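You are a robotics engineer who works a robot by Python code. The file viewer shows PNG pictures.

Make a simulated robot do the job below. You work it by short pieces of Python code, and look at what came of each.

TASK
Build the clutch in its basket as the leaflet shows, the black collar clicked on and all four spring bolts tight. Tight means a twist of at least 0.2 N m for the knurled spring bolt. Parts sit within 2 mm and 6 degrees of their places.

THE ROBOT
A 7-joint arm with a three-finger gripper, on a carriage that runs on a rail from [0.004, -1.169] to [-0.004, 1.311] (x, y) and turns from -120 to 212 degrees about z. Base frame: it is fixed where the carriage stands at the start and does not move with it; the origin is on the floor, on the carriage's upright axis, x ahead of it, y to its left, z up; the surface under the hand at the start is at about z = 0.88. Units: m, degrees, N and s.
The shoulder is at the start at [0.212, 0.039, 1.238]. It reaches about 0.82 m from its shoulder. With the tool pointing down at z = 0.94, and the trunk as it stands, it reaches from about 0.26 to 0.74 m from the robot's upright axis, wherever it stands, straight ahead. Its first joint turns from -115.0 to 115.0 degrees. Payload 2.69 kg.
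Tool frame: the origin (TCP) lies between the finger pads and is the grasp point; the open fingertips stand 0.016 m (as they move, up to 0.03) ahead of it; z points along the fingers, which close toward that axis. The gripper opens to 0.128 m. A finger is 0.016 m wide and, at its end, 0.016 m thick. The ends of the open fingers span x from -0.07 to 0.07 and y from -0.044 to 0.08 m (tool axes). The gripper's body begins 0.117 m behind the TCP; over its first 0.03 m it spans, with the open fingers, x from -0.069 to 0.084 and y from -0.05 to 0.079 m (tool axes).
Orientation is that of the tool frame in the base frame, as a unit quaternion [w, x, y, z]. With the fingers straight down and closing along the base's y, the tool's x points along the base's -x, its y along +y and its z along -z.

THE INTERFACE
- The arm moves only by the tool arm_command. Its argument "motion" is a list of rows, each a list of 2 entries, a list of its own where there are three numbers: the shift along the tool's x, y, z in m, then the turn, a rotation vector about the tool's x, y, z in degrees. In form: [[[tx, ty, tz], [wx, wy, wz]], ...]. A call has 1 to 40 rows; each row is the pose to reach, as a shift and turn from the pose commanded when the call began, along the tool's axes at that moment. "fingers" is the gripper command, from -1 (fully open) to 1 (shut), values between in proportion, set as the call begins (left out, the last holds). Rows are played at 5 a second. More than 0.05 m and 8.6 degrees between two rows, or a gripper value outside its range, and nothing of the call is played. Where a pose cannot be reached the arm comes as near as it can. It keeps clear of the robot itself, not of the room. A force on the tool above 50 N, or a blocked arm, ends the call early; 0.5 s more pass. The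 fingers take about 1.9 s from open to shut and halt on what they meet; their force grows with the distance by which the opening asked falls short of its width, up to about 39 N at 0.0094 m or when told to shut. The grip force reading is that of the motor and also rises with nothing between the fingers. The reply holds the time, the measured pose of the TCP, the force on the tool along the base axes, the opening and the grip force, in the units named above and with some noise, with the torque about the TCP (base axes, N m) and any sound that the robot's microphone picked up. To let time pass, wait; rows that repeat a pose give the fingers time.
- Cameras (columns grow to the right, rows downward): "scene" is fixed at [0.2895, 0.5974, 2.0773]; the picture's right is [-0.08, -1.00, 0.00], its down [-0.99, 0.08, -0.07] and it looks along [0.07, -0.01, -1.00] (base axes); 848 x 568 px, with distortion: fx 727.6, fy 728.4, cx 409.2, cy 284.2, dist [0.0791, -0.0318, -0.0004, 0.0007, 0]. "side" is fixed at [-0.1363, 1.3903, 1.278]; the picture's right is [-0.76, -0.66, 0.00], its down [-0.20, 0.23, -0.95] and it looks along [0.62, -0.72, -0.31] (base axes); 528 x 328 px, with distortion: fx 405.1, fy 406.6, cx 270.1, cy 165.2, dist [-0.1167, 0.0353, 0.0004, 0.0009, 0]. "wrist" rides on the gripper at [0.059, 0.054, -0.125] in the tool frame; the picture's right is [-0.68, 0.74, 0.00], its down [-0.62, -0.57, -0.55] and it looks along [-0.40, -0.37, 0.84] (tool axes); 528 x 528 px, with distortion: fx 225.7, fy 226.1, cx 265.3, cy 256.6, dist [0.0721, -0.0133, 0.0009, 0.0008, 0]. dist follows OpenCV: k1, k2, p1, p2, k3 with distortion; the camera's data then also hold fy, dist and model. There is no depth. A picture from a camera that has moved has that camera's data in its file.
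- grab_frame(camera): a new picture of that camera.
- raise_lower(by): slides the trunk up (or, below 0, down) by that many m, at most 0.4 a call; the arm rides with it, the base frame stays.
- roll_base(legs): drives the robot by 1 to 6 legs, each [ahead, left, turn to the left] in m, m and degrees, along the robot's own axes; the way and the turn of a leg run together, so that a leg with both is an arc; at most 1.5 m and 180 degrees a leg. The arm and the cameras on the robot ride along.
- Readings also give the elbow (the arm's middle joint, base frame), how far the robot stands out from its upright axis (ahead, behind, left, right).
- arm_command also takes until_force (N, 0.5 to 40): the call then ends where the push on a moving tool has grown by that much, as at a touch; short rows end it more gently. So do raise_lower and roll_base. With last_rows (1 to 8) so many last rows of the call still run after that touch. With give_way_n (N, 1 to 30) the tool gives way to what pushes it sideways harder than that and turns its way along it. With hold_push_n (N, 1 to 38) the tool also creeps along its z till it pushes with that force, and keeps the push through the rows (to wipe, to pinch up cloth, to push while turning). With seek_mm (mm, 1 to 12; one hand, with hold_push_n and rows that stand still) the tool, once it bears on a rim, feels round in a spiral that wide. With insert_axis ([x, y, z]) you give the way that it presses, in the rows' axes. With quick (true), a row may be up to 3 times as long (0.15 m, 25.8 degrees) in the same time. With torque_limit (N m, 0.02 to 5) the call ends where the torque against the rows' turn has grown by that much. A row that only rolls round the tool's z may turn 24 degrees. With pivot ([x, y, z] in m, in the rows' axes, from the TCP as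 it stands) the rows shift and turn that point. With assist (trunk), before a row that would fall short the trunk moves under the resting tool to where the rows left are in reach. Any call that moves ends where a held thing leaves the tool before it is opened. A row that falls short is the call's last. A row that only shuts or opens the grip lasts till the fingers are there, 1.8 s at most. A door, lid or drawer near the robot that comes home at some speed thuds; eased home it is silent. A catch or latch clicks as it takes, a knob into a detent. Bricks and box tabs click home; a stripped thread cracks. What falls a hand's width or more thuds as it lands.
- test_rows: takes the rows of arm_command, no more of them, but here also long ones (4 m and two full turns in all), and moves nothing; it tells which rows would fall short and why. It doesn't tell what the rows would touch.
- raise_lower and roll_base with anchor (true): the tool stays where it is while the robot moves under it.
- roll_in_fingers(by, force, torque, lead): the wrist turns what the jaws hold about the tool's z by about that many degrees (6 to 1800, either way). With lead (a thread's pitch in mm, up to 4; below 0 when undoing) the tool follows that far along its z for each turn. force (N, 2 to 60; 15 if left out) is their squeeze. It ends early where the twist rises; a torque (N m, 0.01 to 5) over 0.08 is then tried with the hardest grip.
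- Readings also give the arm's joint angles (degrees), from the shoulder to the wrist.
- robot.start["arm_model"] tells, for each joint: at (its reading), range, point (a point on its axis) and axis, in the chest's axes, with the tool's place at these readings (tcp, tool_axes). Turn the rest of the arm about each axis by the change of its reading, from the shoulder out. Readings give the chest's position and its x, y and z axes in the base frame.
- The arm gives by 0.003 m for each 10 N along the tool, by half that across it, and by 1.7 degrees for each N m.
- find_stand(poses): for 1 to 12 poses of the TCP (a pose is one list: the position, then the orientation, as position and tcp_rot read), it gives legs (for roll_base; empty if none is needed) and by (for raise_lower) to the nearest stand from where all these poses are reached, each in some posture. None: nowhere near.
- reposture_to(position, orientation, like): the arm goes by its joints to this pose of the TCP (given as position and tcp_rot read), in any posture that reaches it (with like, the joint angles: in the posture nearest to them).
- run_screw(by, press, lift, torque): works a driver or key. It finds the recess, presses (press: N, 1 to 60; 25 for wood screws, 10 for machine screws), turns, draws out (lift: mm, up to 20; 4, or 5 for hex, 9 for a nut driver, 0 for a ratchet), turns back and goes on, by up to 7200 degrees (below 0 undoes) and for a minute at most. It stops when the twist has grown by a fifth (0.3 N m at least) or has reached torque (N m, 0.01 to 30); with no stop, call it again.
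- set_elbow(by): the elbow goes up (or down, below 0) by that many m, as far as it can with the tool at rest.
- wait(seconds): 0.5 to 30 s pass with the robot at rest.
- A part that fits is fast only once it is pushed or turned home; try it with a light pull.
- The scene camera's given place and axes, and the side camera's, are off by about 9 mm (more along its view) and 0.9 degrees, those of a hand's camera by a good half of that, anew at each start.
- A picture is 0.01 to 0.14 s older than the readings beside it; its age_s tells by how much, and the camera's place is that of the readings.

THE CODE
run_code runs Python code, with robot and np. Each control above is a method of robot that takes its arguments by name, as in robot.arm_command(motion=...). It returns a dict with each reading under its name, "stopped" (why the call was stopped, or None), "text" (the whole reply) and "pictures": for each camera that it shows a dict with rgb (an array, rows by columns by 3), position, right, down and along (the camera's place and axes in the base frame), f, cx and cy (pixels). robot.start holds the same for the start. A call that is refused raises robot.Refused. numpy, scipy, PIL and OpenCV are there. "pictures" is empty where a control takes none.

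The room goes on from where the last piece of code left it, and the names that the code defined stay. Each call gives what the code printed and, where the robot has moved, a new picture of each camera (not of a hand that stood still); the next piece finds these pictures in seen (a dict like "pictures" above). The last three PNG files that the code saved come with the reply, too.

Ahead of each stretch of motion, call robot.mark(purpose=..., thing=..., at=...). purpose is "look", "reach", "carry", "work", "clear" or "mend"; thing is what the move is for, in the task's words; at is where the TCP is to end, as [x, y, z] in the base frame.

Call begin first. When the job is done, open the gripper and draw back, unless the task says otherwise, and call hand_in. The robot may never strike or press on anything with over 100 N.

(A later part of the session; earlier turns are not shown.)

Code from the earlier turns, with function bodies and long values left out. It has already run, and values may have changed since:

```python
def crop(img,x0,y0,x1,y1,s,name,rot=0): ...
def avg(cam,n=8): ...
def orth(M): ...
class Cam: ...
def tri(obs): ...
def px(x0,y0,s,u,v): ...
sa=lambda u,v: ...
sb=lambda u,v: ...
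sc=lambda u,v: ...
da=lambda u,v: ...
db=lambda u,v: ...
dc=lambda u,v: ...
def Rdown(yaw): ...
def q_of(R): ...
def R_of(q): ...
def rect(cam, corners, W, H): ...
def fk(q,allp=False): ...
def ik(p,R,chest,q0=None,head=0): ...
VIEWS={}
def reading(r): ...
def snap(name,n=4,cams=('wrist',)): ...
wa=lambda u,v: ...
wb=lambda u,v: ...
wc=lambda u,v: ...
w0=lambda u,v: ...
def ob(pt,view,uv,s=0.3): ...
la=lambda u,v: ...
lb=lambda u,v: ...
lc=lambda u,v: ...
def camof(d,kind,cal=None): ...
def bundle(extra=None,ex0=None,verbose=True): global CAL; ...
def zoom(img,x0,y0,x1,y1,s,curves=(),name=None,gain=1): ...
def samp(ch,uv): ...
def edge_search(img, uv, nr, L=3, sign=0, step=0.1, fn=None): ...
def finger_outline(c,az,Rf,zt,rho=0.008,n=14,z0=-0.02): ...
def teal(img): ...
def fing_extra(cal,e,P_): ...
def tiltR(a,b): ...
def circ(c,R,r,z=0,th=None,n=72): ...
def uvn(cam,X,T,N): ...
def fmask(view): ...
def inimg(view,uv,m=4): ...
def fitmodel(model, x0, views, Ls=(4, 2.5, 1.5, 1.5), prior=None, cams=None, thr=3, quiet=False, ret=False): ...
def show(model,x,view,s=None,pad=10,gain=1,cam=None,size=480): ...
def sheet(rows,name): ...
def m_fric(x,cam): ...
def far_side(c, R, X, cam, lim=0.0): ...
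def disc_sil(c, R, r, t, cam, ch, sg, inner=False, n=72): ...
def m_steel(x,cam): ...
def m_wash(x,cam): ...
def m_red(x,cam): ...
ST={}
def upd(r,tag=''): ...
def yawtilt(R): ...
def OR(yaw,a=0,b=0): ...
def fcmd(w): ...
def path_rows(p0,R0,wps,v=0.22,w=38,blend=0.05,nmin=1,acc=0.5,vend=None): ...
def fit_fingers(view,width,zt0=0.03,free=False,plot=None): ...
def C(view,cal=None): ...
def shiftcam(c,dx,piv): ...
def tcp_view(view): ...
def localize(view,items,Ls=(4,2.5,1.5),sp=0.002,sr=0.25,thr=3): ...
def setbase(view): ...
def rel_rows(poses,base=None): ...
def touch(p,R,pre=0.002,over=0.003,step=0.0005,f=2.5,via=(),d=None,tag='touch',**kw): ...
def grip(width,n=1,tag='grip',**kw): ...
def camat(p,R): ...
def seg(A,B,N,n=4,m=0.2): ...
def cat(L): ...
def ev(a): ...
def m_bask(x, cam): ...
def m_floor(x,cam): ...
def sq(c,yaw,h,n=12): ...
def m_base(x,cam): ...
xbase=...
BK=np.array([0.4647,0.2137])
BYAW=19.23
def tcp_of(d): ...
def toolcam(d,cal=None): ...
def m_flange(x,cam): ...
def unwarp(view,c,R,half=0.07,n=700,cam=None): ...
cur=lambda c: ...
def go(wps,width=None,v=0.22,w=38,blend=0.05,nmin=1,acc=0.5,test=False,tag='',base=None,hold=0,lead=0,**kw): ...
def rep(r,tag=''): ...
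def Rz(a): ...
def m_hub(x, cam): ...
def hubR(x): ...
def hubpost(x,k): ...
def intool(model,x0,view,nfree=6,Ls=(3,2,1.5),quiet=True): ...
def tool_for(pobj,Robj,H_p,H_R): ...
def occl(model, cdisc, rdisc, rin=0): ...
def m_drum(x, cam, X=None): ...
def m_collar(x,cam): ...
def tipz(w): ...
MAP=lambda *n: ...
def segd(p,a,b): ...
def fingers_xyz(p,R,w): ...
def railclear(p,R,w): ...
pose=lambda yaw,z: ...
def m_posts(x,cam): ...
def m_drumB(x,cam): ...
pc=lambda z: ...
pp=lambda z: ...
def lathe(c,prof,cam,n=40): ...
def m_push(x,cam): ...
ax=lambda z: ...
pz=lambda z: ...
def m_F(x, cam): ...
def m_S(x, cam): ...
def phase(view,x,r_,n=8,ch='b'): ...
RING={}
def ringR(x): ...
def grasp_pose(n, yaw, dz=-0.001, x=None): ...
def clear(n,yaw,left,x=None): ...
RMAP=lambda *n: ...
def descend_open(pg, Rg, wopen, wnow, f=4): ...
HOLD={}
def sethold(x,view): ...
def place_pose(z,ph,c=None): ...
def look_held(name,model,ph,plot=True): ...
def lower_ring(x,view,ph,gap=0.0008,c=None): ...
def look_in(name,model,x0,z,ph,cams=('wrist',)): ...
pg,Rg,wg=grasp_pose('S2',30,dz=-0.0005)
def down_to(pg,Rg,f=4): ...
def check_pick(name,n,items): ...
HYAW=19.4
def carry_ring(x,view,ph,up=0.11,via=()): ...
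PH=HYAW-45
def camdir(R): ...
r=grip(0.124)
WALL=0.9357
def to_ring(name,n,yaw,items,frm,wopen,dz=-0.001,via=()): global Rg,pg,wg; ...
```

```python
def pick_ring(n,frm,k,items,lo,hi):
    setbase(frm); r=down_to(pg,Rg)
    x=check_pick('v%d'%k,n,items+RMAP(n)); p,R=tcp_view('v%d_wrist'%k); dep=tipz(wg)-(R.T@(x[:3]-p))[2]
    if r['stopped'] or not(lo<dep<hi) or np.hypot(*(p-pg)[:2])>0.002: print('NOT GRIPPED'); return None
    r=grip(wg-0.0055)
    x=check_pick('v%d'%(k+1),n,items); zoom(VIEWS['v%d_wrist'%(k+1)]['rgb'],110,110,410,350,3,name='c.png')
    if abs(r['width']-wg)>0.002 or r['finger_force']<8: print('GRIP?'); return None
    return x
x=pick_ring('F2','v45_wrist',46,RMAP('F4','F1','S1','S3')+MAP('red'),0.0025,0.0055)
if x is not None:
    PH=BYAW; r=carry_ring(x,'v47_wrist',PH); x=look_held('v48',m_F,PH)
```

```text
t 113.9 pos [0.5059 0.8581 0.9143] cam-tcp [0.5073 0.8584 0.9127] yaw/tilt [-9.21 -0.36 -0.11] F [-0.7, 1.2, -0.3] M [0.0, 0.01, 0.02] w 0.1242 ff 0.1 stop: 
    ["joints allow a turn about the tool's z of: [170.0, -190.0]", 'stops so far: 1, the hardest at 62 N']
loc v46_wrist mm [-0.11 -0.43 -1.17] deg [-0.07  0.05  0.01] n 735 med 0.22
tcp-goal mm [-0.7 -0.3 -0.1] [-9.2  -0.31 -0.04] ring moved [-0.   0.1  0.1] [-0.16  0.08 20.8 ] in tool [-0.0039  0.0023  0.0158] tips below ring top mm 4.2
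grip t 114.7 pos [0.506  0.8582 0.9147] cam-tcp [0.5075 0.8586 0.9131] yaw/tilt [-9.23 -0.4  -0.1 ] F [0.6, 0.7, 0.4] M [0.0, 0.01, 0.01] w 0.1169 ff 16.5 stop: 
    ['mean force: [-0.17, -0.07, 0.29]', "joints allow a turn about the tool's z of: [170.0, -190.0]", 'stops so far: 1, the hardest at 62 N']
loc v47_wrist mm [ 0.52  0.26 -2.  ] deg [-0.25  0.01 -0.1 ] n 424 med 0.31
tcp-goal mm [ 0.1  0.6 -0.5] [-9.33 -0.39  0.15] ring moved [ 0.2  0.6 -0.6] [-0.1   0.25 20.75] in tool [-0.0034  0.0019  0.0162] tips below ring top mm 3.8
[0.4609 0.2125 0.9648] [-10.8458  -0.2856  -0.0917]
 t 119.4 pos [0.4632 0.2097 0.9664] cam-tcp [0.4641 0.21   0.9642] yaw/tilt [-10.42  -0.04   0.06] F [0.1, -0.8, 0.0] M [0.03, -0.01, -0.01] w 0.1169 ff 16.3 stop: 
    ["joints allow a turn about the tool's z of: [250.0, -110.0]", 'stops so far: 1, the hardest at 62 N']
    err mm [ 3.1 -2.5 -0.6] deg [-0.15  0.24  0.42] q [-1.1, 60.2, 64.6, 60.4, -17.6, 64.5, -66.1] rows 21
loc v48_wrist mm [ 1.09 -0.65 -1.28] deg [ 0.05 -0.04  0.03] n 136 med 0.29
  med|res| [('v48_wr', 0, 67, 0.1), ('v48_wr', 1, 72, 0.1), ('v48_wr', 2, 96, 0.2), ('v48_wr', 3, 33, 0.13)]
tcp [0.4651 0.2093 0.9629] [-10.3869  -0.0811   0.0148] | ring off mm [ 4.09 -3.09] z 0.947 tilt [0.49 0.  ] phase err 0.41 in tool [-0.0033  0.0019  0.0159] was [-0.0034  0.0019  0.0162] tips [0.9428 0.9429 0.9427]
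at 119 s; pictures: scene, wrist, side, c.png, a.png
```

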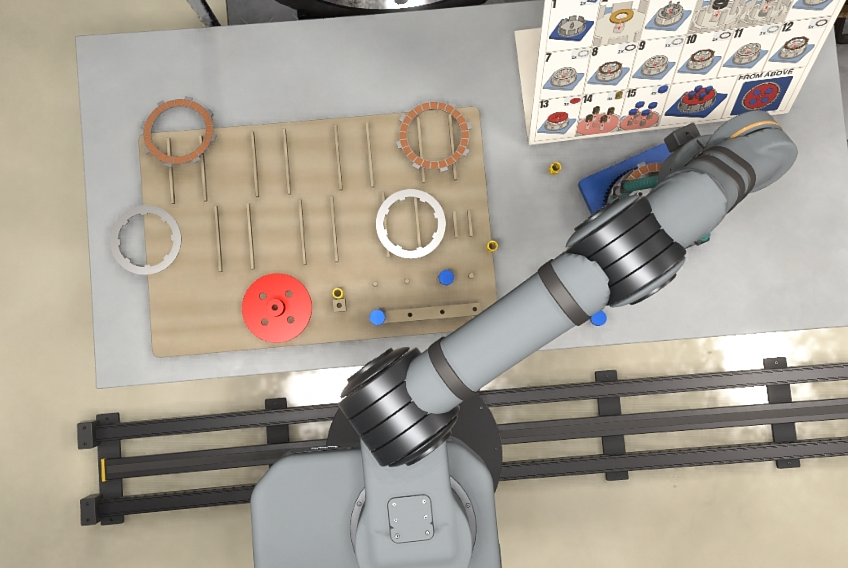

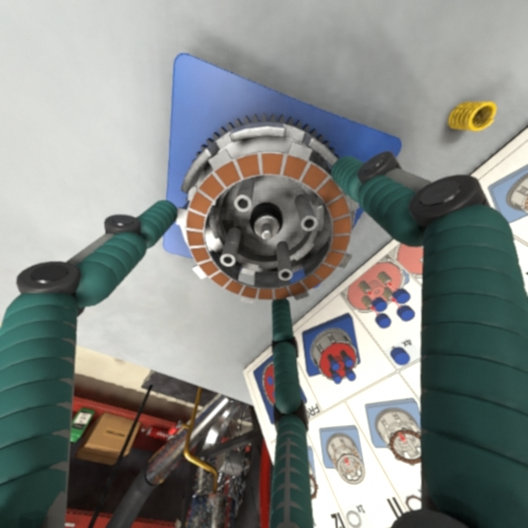

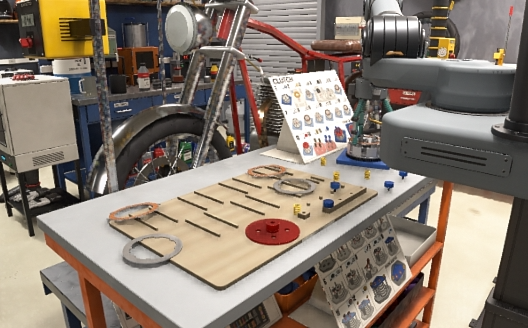

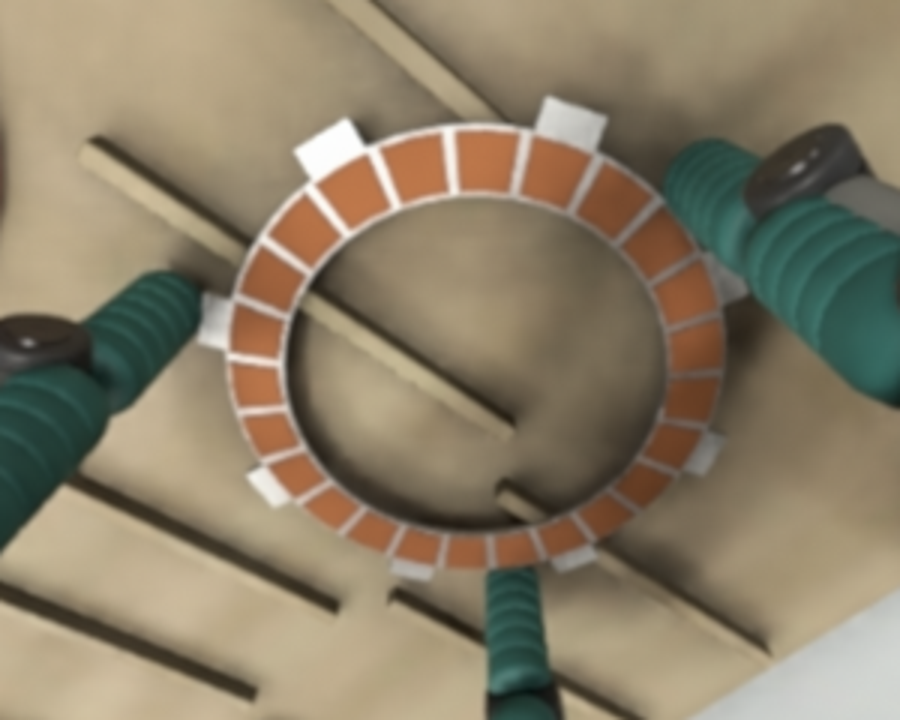

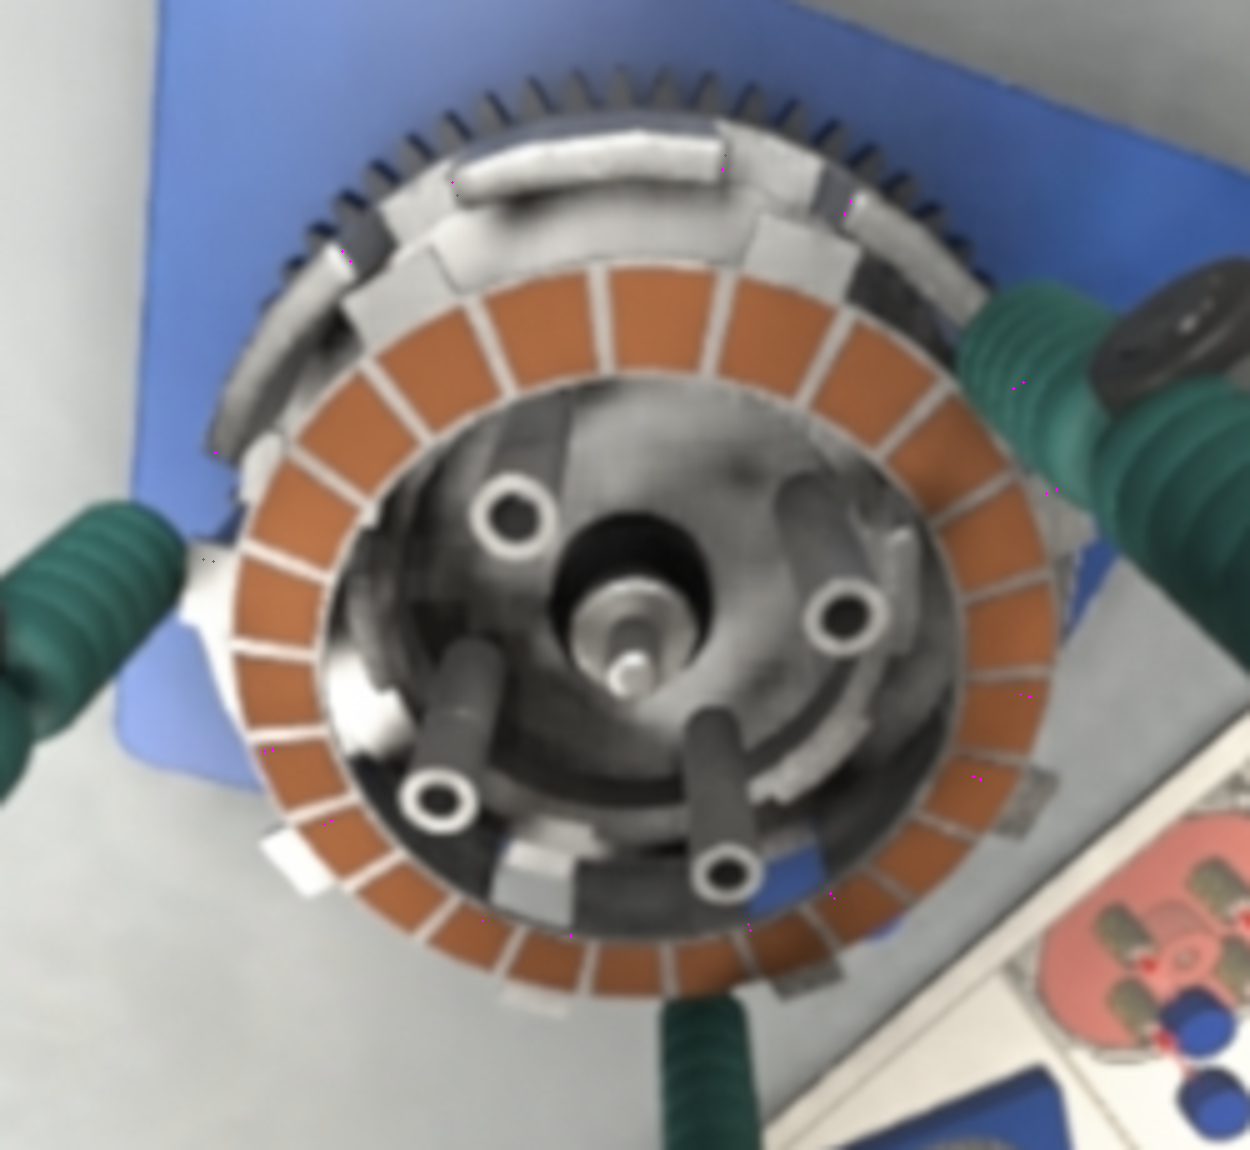

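```python
def lower_ring(x,view,ph,gap=0.0008):
    sethold(x,view); setbase(view); c=BK+0.0002*camdir(ST['R']); zt=WALL+gap+tipz(ST['r']['width'])-HOLD['p'][2]; h=x[2]-zt
    P_=[place_pose(z,ph,c) for z in zt+np.r_[h*0.85,h*0.55,min(h*0.3,0.003),0.001,0.0003,0]]
    P_[0]=(np.r_[(P_[0][0][:2]*0.6+ST['p'][:2]*0.4),P_[0][0][2]],P_[0][1])
    r=robot.arm_command(motion=rel_rows(P_),until_force=3); upd(r); rep(r); return r
r=lower_ring(x,'v48_wrist',PH); x=look_held('v49',m_F,PH)
```

```text
t 120.9 pos [0.4597 0.2144 0.9598] cam-tcp [0.461  0.2143 0.9589] yaw/tilt [-10.97  -0.52  -0.43] F [0.1, 0.3, -0.4] M [-0.01, -0.02, -0.03] w 0.1169 ff 16.9 stop: 
    ["joints allow a turn about the tool's z of: [250.0, -110.0]", 'stops so far: 1, the hardest at 62 N']
loc v49_wrist mm [ 0.29 -1.06 -2.14] deg [0.11 0.   0.08] n 125 med 0.3
  med|res| [('v49_wr', 0, 67, 0.11), ('v49_wr', 1, 70, 0.1), ('v49_wr', 2, 94, 0.2), ('v49_wr', 3, 33, 0.21)]
tcp [0.4613 0.2132 0.9567] [-10.8931  -0.5136  -0.5434] | ring off mm [0.33 0.89] z 0.9408 tilt [-0.18 -0.58] phase err -0.01 in tool [-0.0033  0.0019  0.0159] was [-0.0033  0.0019  0.0159] tips [0.9373 0.9366 0.9358]
at 121 s; pictures: scene, wrist, side, a.png
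```

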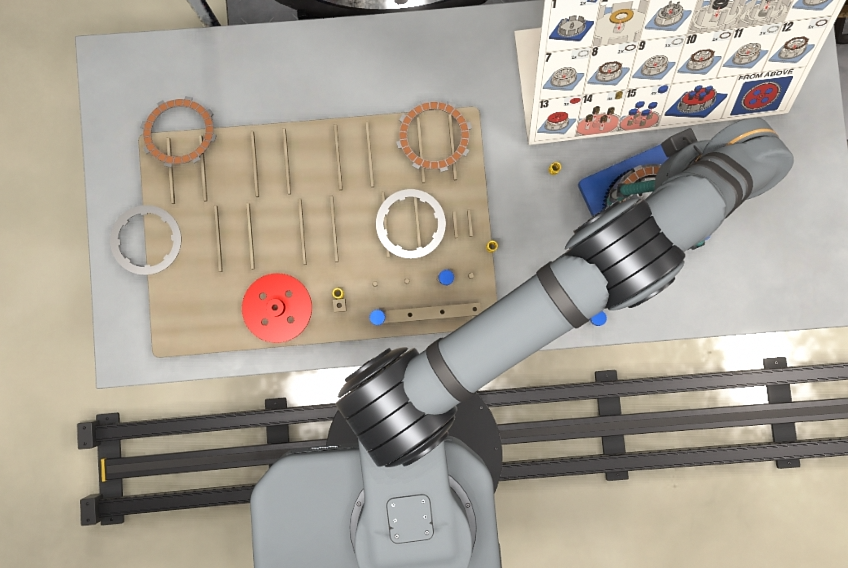

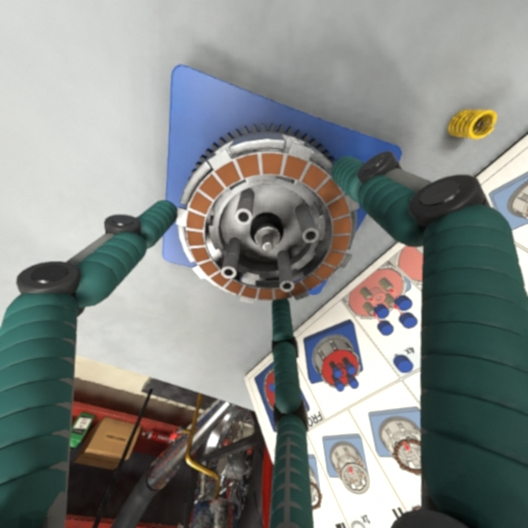

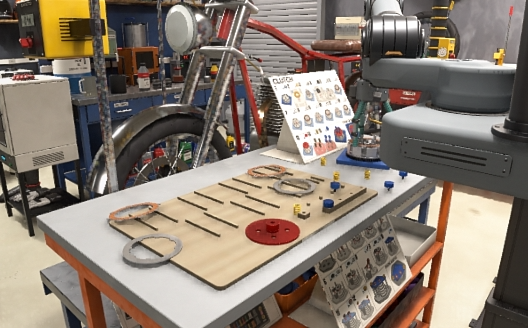

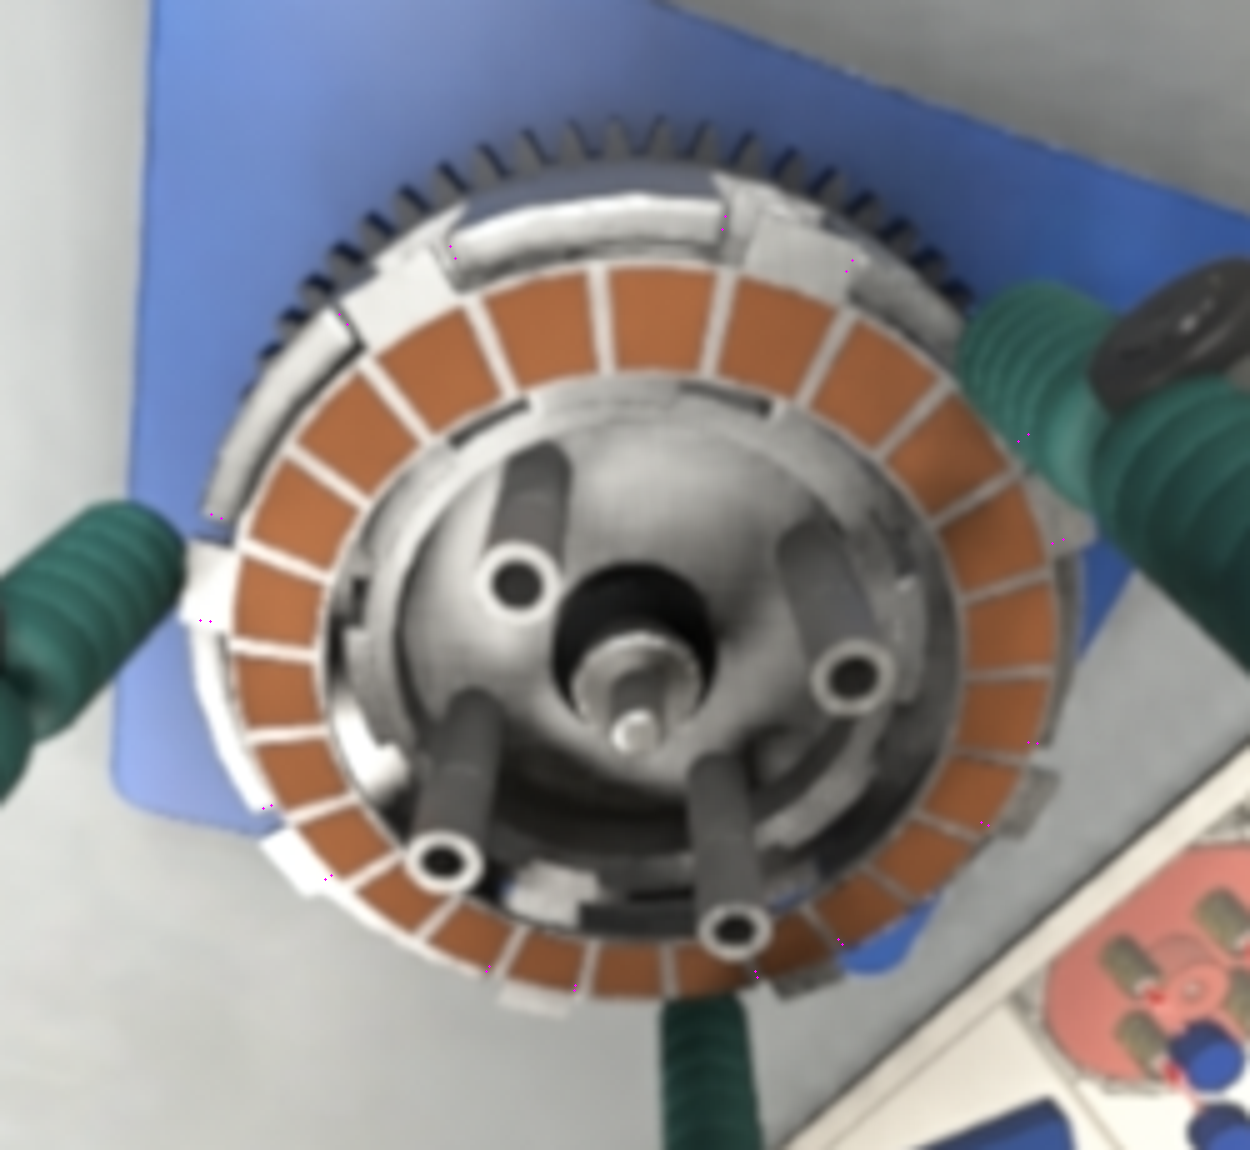

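```python
robot.mark(purpose='clear',thing='friction plate',at=ST['p'].tolist())
r=grip(0.124)
x=look_in('v50',m_F,RING['F2'],0.9192,PH)
print([(y,round(clear('S3',y,['S3','F4','S1','F1'])[0]*1000,1)) for y in range(-40,45,4)])
```

```text
grip t 121.5 pos [0.4598 0.2142 0.9597] cam-tcp [0.4611 0.2141 0.9588] yaw/tilt [-10.97  -0.53  -0.41] F [-1.3, -0.5, 0.2] M [0.0, 0.03, 0.02] w 0.1241 ff 0.1 stop: 
    ['mean force: [-0.2, -0.09, -0.25]', "joints allow a turn about the tool's z of: [250.0, -110.0]", 'stops so far: 1, the hardest at 62 N']
loc v50_wrist mm [ 0.04 -0.8  -2.34] deg [ 0.01 -0.1   0.12] n 230 med 0.31
  med|res| [('v50_wr', 0, 48, 0.21), ('v50_wr', 1, 35, 0.14), ('v50_wr', 2, 73, 0.11), ('v50_wr', 3, 21, 0.3)]
ring off mm [-0.88  0.99] z 0.919 tilt [-0.27 -0.05] phase err -0.25
[(-40, np.float64(-1.3)), (-36, np.float64(1.4)), (-32, np.float64(3.9)), (-28, np.float64(5.7)), (-24, np.float64(3.5)), (-20, np.float64(2.3)), (-16, np.float64(2.2)), (-12, np.float64(3.4)), (-8, np.float64(5.6)), (-4, np.float64(4.9)), (0, np.float64(0.1)), (4, np.float64(-4.5)), (8, np.float64(-7.9)), (12, np.float64(-5.5)), (16, np.float64(-2.9)), (20, np.float64(-3.1)), (24, np.float64(-1.1)), (28, np.float64(2.1)), (32, np.float64(1.4)), (36, np.float64(-1.5)), (40, np.float64(-3.2)), (44, np.float64(-4.7))]
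at 122 s; pictures: scene, wrist, side, a.png
```

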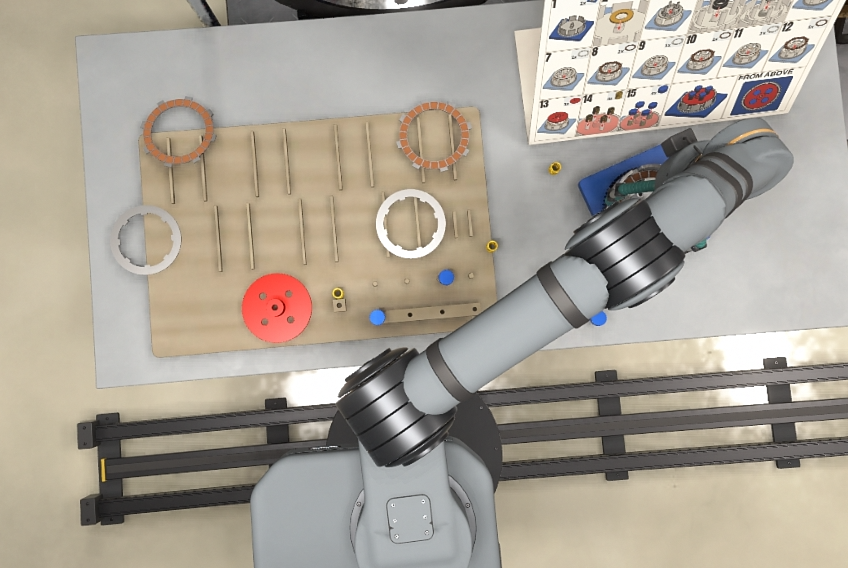

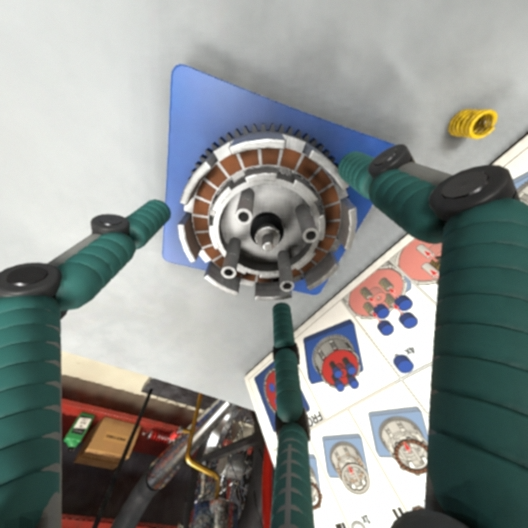

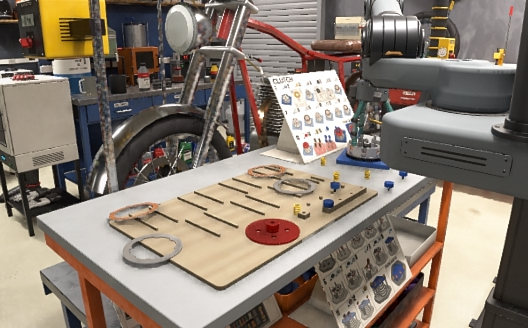

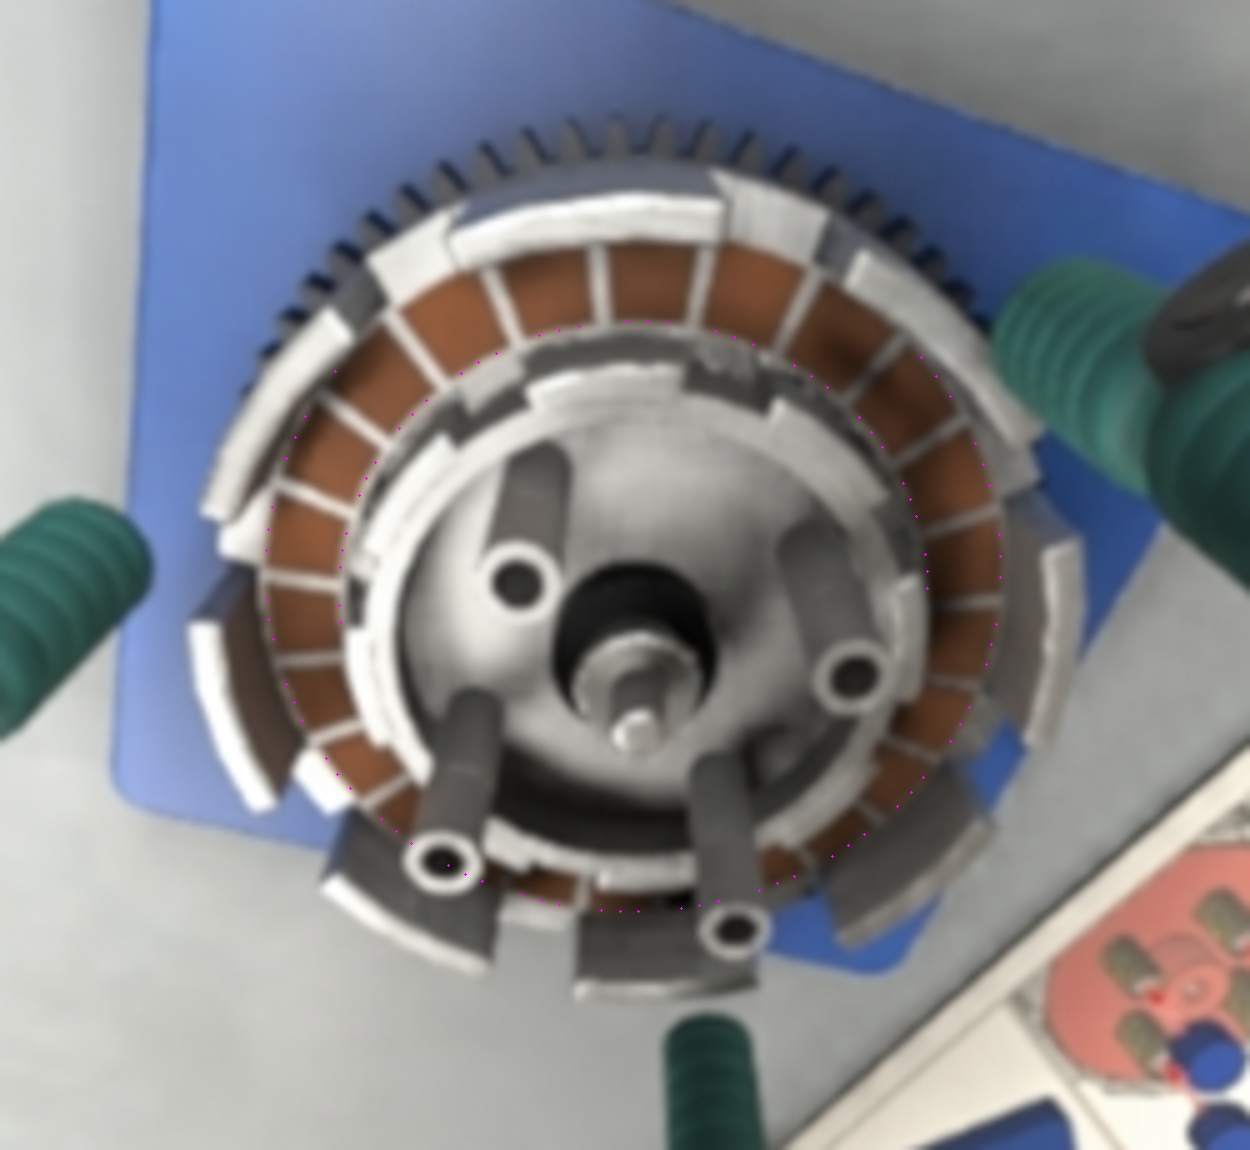

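```python
x=to_ring('v51','S3',-7,RMAP('F4','S3')+MAP('red')+[(m_base,xbase)],'v50_wrist',0.120,dz=-0.001)
```

```text
[0.4719 0.5923 0.9132] 0.1134 rail clearance [16.5  8.5  9. ] [13.2  8.9  6.2]
 t 124.9 pos [0.4697 0.5927 0.9325] cam-tcp [0.4703 0.5927 0.9314] yaw/tilt [-7.3   0.11  0.21] F [-0.6, -0.1, -0.1] M [-0.02, 0.02, -0.01] w 0.1199 ff 0.1 stop: 
    ["joints allow a turn about the tool's z of: [200.0, -150.0]", 'stops so far: 1, the hardest at 62 N']
    err mm [-1.6  0.3  0.3] deg [-0.12  0.07 -0.3 ] q [-61.9, 88.2, 51.6, 102.8, -8.5, 29.9, -25.9] rows 14
loc v51_wrist mm [ 1.18 -0.03 -0.59] deg [-0.02  0.1   0.1 ] n 419 med 0.19
[-0.0004  0.0003  0.0177] [-7.2006  0.2096  0.2306]
ring vs map [ 0.0023 -0.1139 -0.1081] [-0.0084  0.0485 13.9135]
at 125 s; pictures: scene, wrist, side, b.png
```

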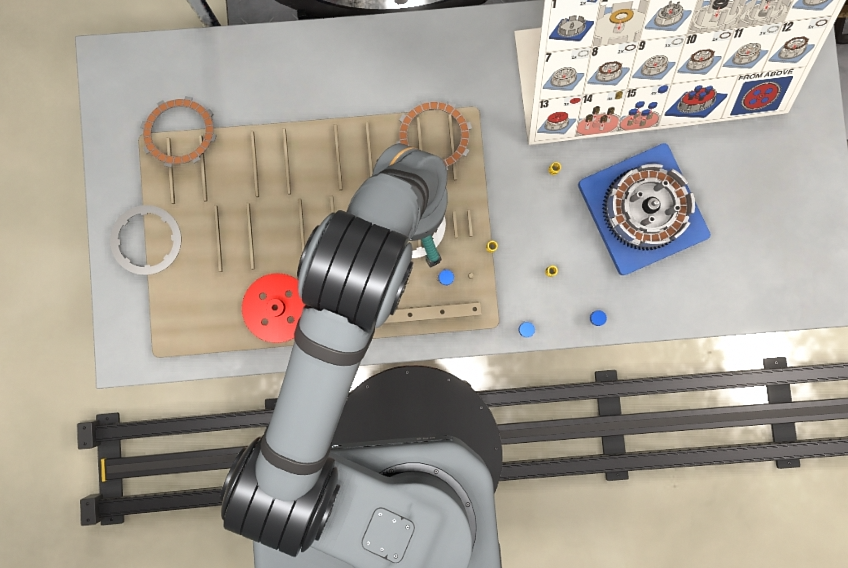

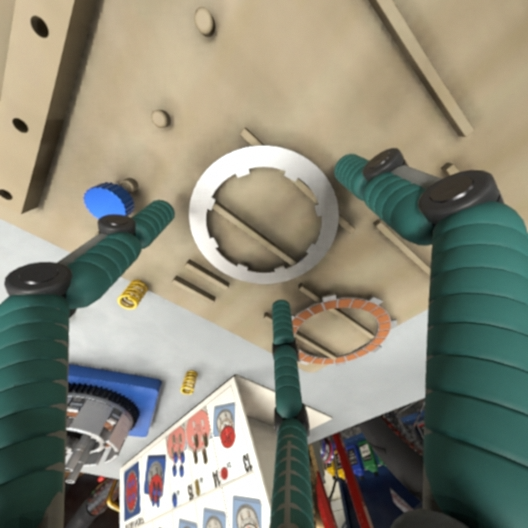

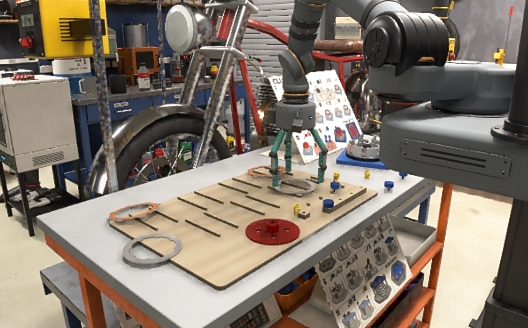

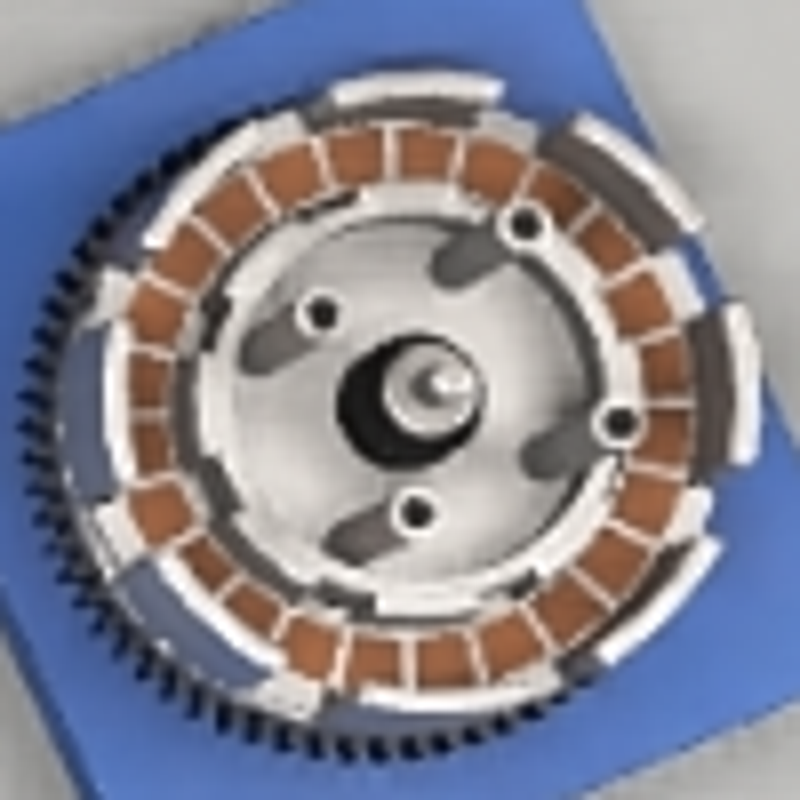

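```python
x=pick_ring('S3','v51_wrist',52,RMAP('F4')+[(m_base,xbase)],0.0017,0.0045)
if x is not None:
    PH=HYAW; r=carry_ring(x,'v53_wrist',PH); x=look_held('v54',m_S,PH)
```

```text
t 126.3 pos [0.4711 0.5923 0.916 ] cam-tcp [0.4716 0.593  0.9144] yaw/tilt [-6.86  0.16  0.27] F [-0.4, -0.7, -0.2] M [0.0, 0.0, 0.01] w 0.1199 ff 0.1 stop: 
    ["joints allow a turn about the tool's z of: [200.0, -150.0]", 'stops so far: 1, the hardest at 62 N']
loc v52_wrist mm [ 0.98 -0.16 -0.56] deg [ 0.01 -0.02  0.16] n 410 med 0.2
tcp-goal mm [0.7 0.6 0.7] [-6.7   0.15  0.26] ring moved [ 0.  -0.1 -0.1] [ 0.05  0.07 13.89] in tool [ 0.0005 -0.0007  0.019 ] tips below ring top mm 2.2
grip t 127.1 pos [0.4711 0.5918 0.9156] cam-tcp [0.4714 0.5925 0.916 ] yaw/tilt [-6.75  0.12  0.24] F [0.2, 0.8, 0.4] M [0.01, 0.01, 0.0] w 0.1127 ff 14.6 stop: 
    ['mean force: [0.26, 0.01, 0.47]', "joints allow a turn about the tool's z of: [200.0, -150.0]", 'stops so far: 1, the hardest at 62 N']
loc v53_wrist mm [ 0.44 -0.53 -2.35] deg [-0.01 -0.08  0.28] n 245 med 0.2
tcp-goal mm [-0.1 -0.3  0.5] [-6.47  0.04  0.25] ring moved [ 0.1 -0.6 -0.4] [ 0.02 -0.33 14.26] in tool [-0.0002 -0.0001  0.0192] tips below ring top mm 2.0
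[0.4645 0.214  0.9662] [-1.336  -0.0368  0.5738]
 t 130.6 pos [0.4625 0.2145 0.9676] cam-tcp [0.4618 0.2143 0.9666] yaw/tilt [-1.72 -0.13  0.43] F [-0.4, -0.7, -0.2] M [0.04, 0.02, -0.01] w 0.1127 ff 14.5 stop: 
    ["joints allow a turn about the tool's z of: [260.0, -100.0]", 'stops so far: 1, the hardest at 62 N']
    err mm [-2.7  0.3  0.4] deg [ 0.14 -0.1  -0.38] q [-2.8, 62.0, 63.3, 62.2, -17.5, 63.4, -74.5] rows 15
loc v54_wrist mm [ 0.82 -0.72 -2.02] deg [ 0.01 -0.01  0.07] n 117 med 0.32
  med|res| [('v54_wr', 0, 62, 0.19), ('v54_wr', 1, 39, 0.19), ('v54_wr', 2, 55, 0.28)]
tcp [0.4627 0.2136 0.9645] [-1.6495 -0.1476  0.425 ] | ring off mm [-1.78 -0.45] z 0.9451 tilt [-0.24 -0.  ] phase err -0.05 in tool [-0.0002 -0.0002  0.0194] was [-0.0002 -0.0001  0.0192] tips [0.9426 0.9435 0.9432]
at 131 s; pictures: scene, wrist, side, c.png, a.png
```

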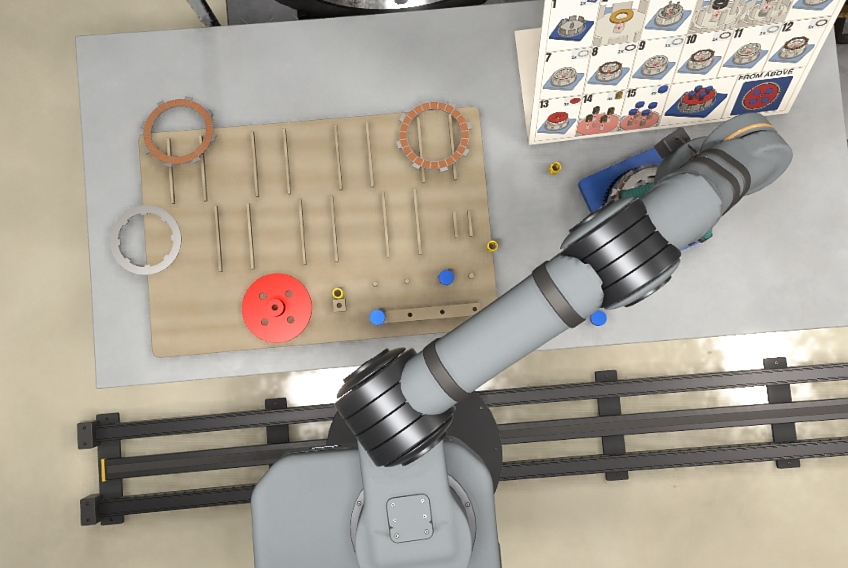

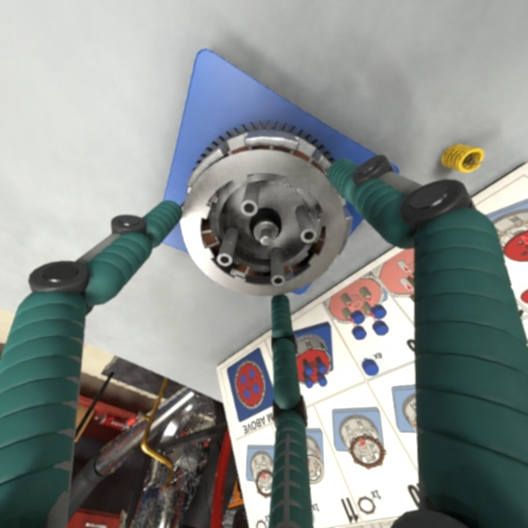

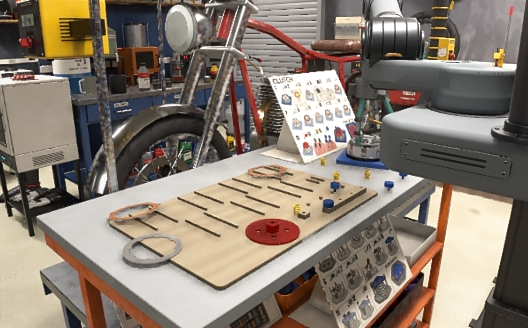

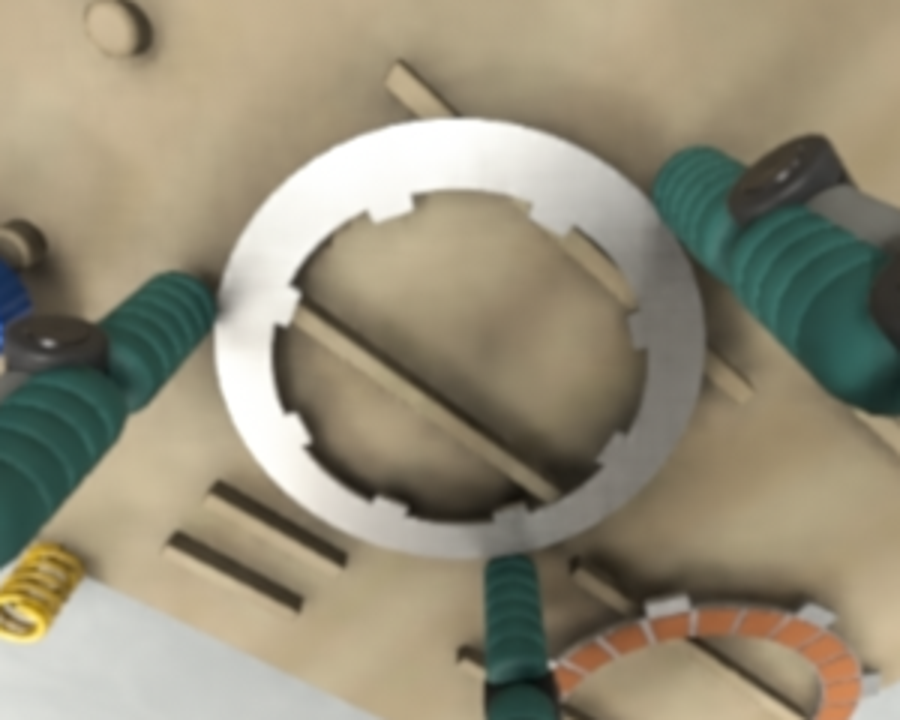

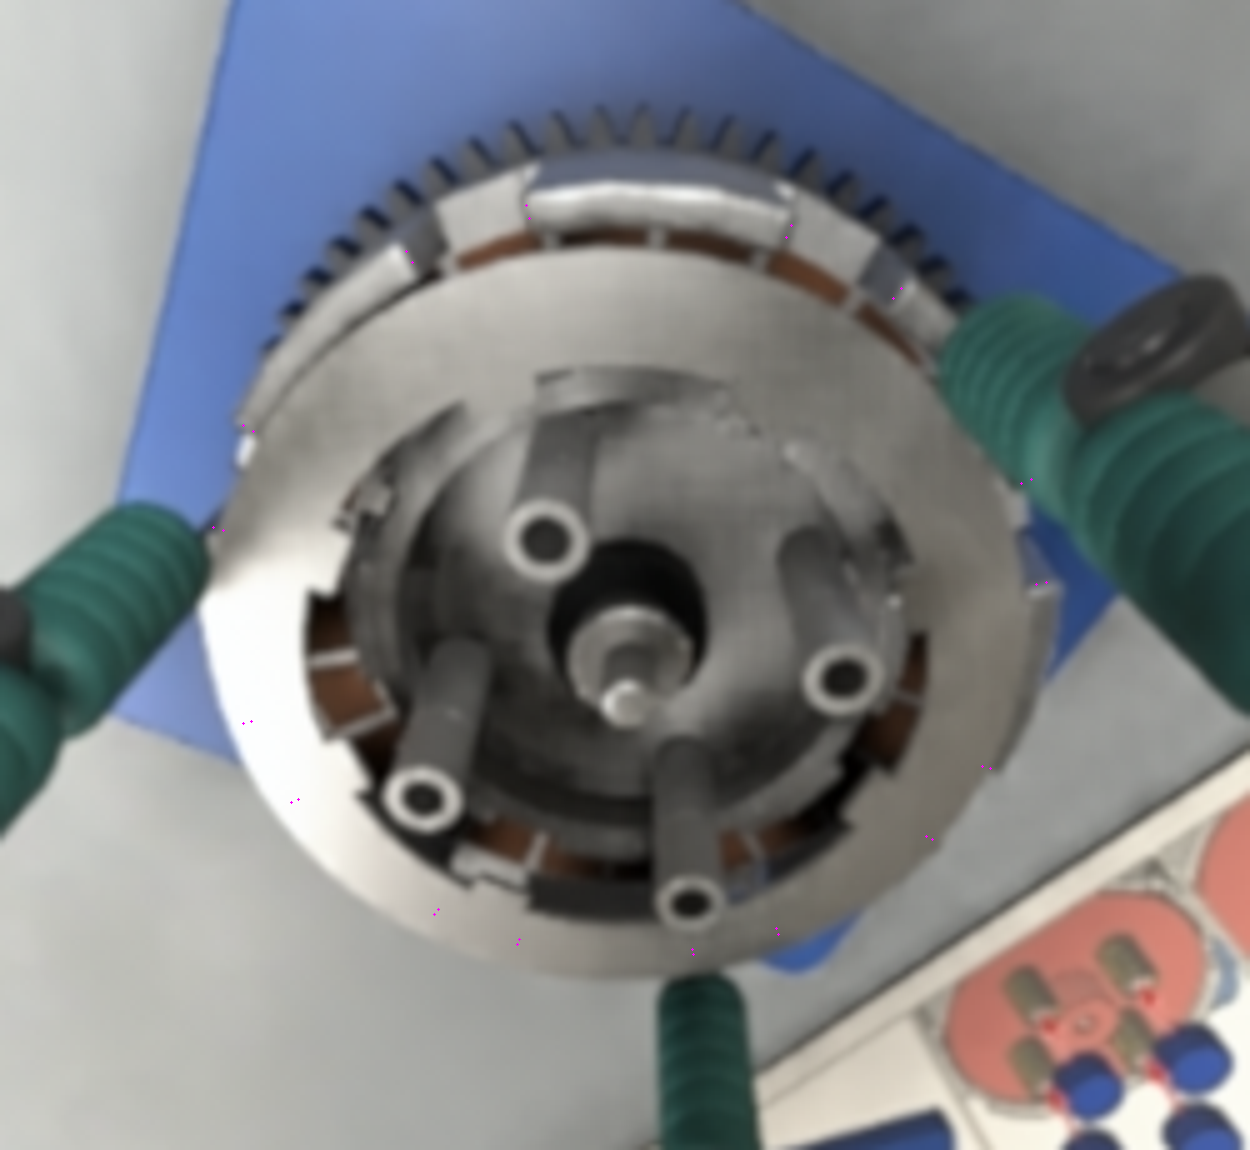

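```python
r=lower_ring(x,'v54_wrist',PH); x=look_held('v55',m_S,PH)
```

```text
t 131.9 pos [0.4641 0.2158 0.9626] cam-tcp [0.4629 0.2156 0.959 ] yaw/tilt [-1.65  0.42  0.33] F [0.2, -0.4, -0.7] M [0.04, -0.02, 0.0] w 0.1127 ff 15.0 stop: 
    ["joints allow a turn about the tool's z of: [260.0, -100.0]", 'stops so far: 1, the hardest at 62 N']
loc v55_wrist mm [ 1.09 -0.79 -0.83] deg [ 0.02 -0.12  0.02] n 145 med 0.36
  med|res| [('v55_wr', 0, 61, 0.19), ('v55_wr', 1, 40, 0.2), ('v55_wr', 2, 55, 0.22)]
tcp [0.464  0.2148 0.9582] [-1.6299  0.2944  0.3106] | ring off mm [-0.57  0.83] z 0.9387 tilt [ 0.47 -0.16] phase err -0.36 in tool [-0.0003 -0.0002  0.0195] was [-0.0002 -0.0002  0.0194] tips [0.9364 0.9366 0.9372]
at 132 s; pictures: scene, wrist, side, a.png
```

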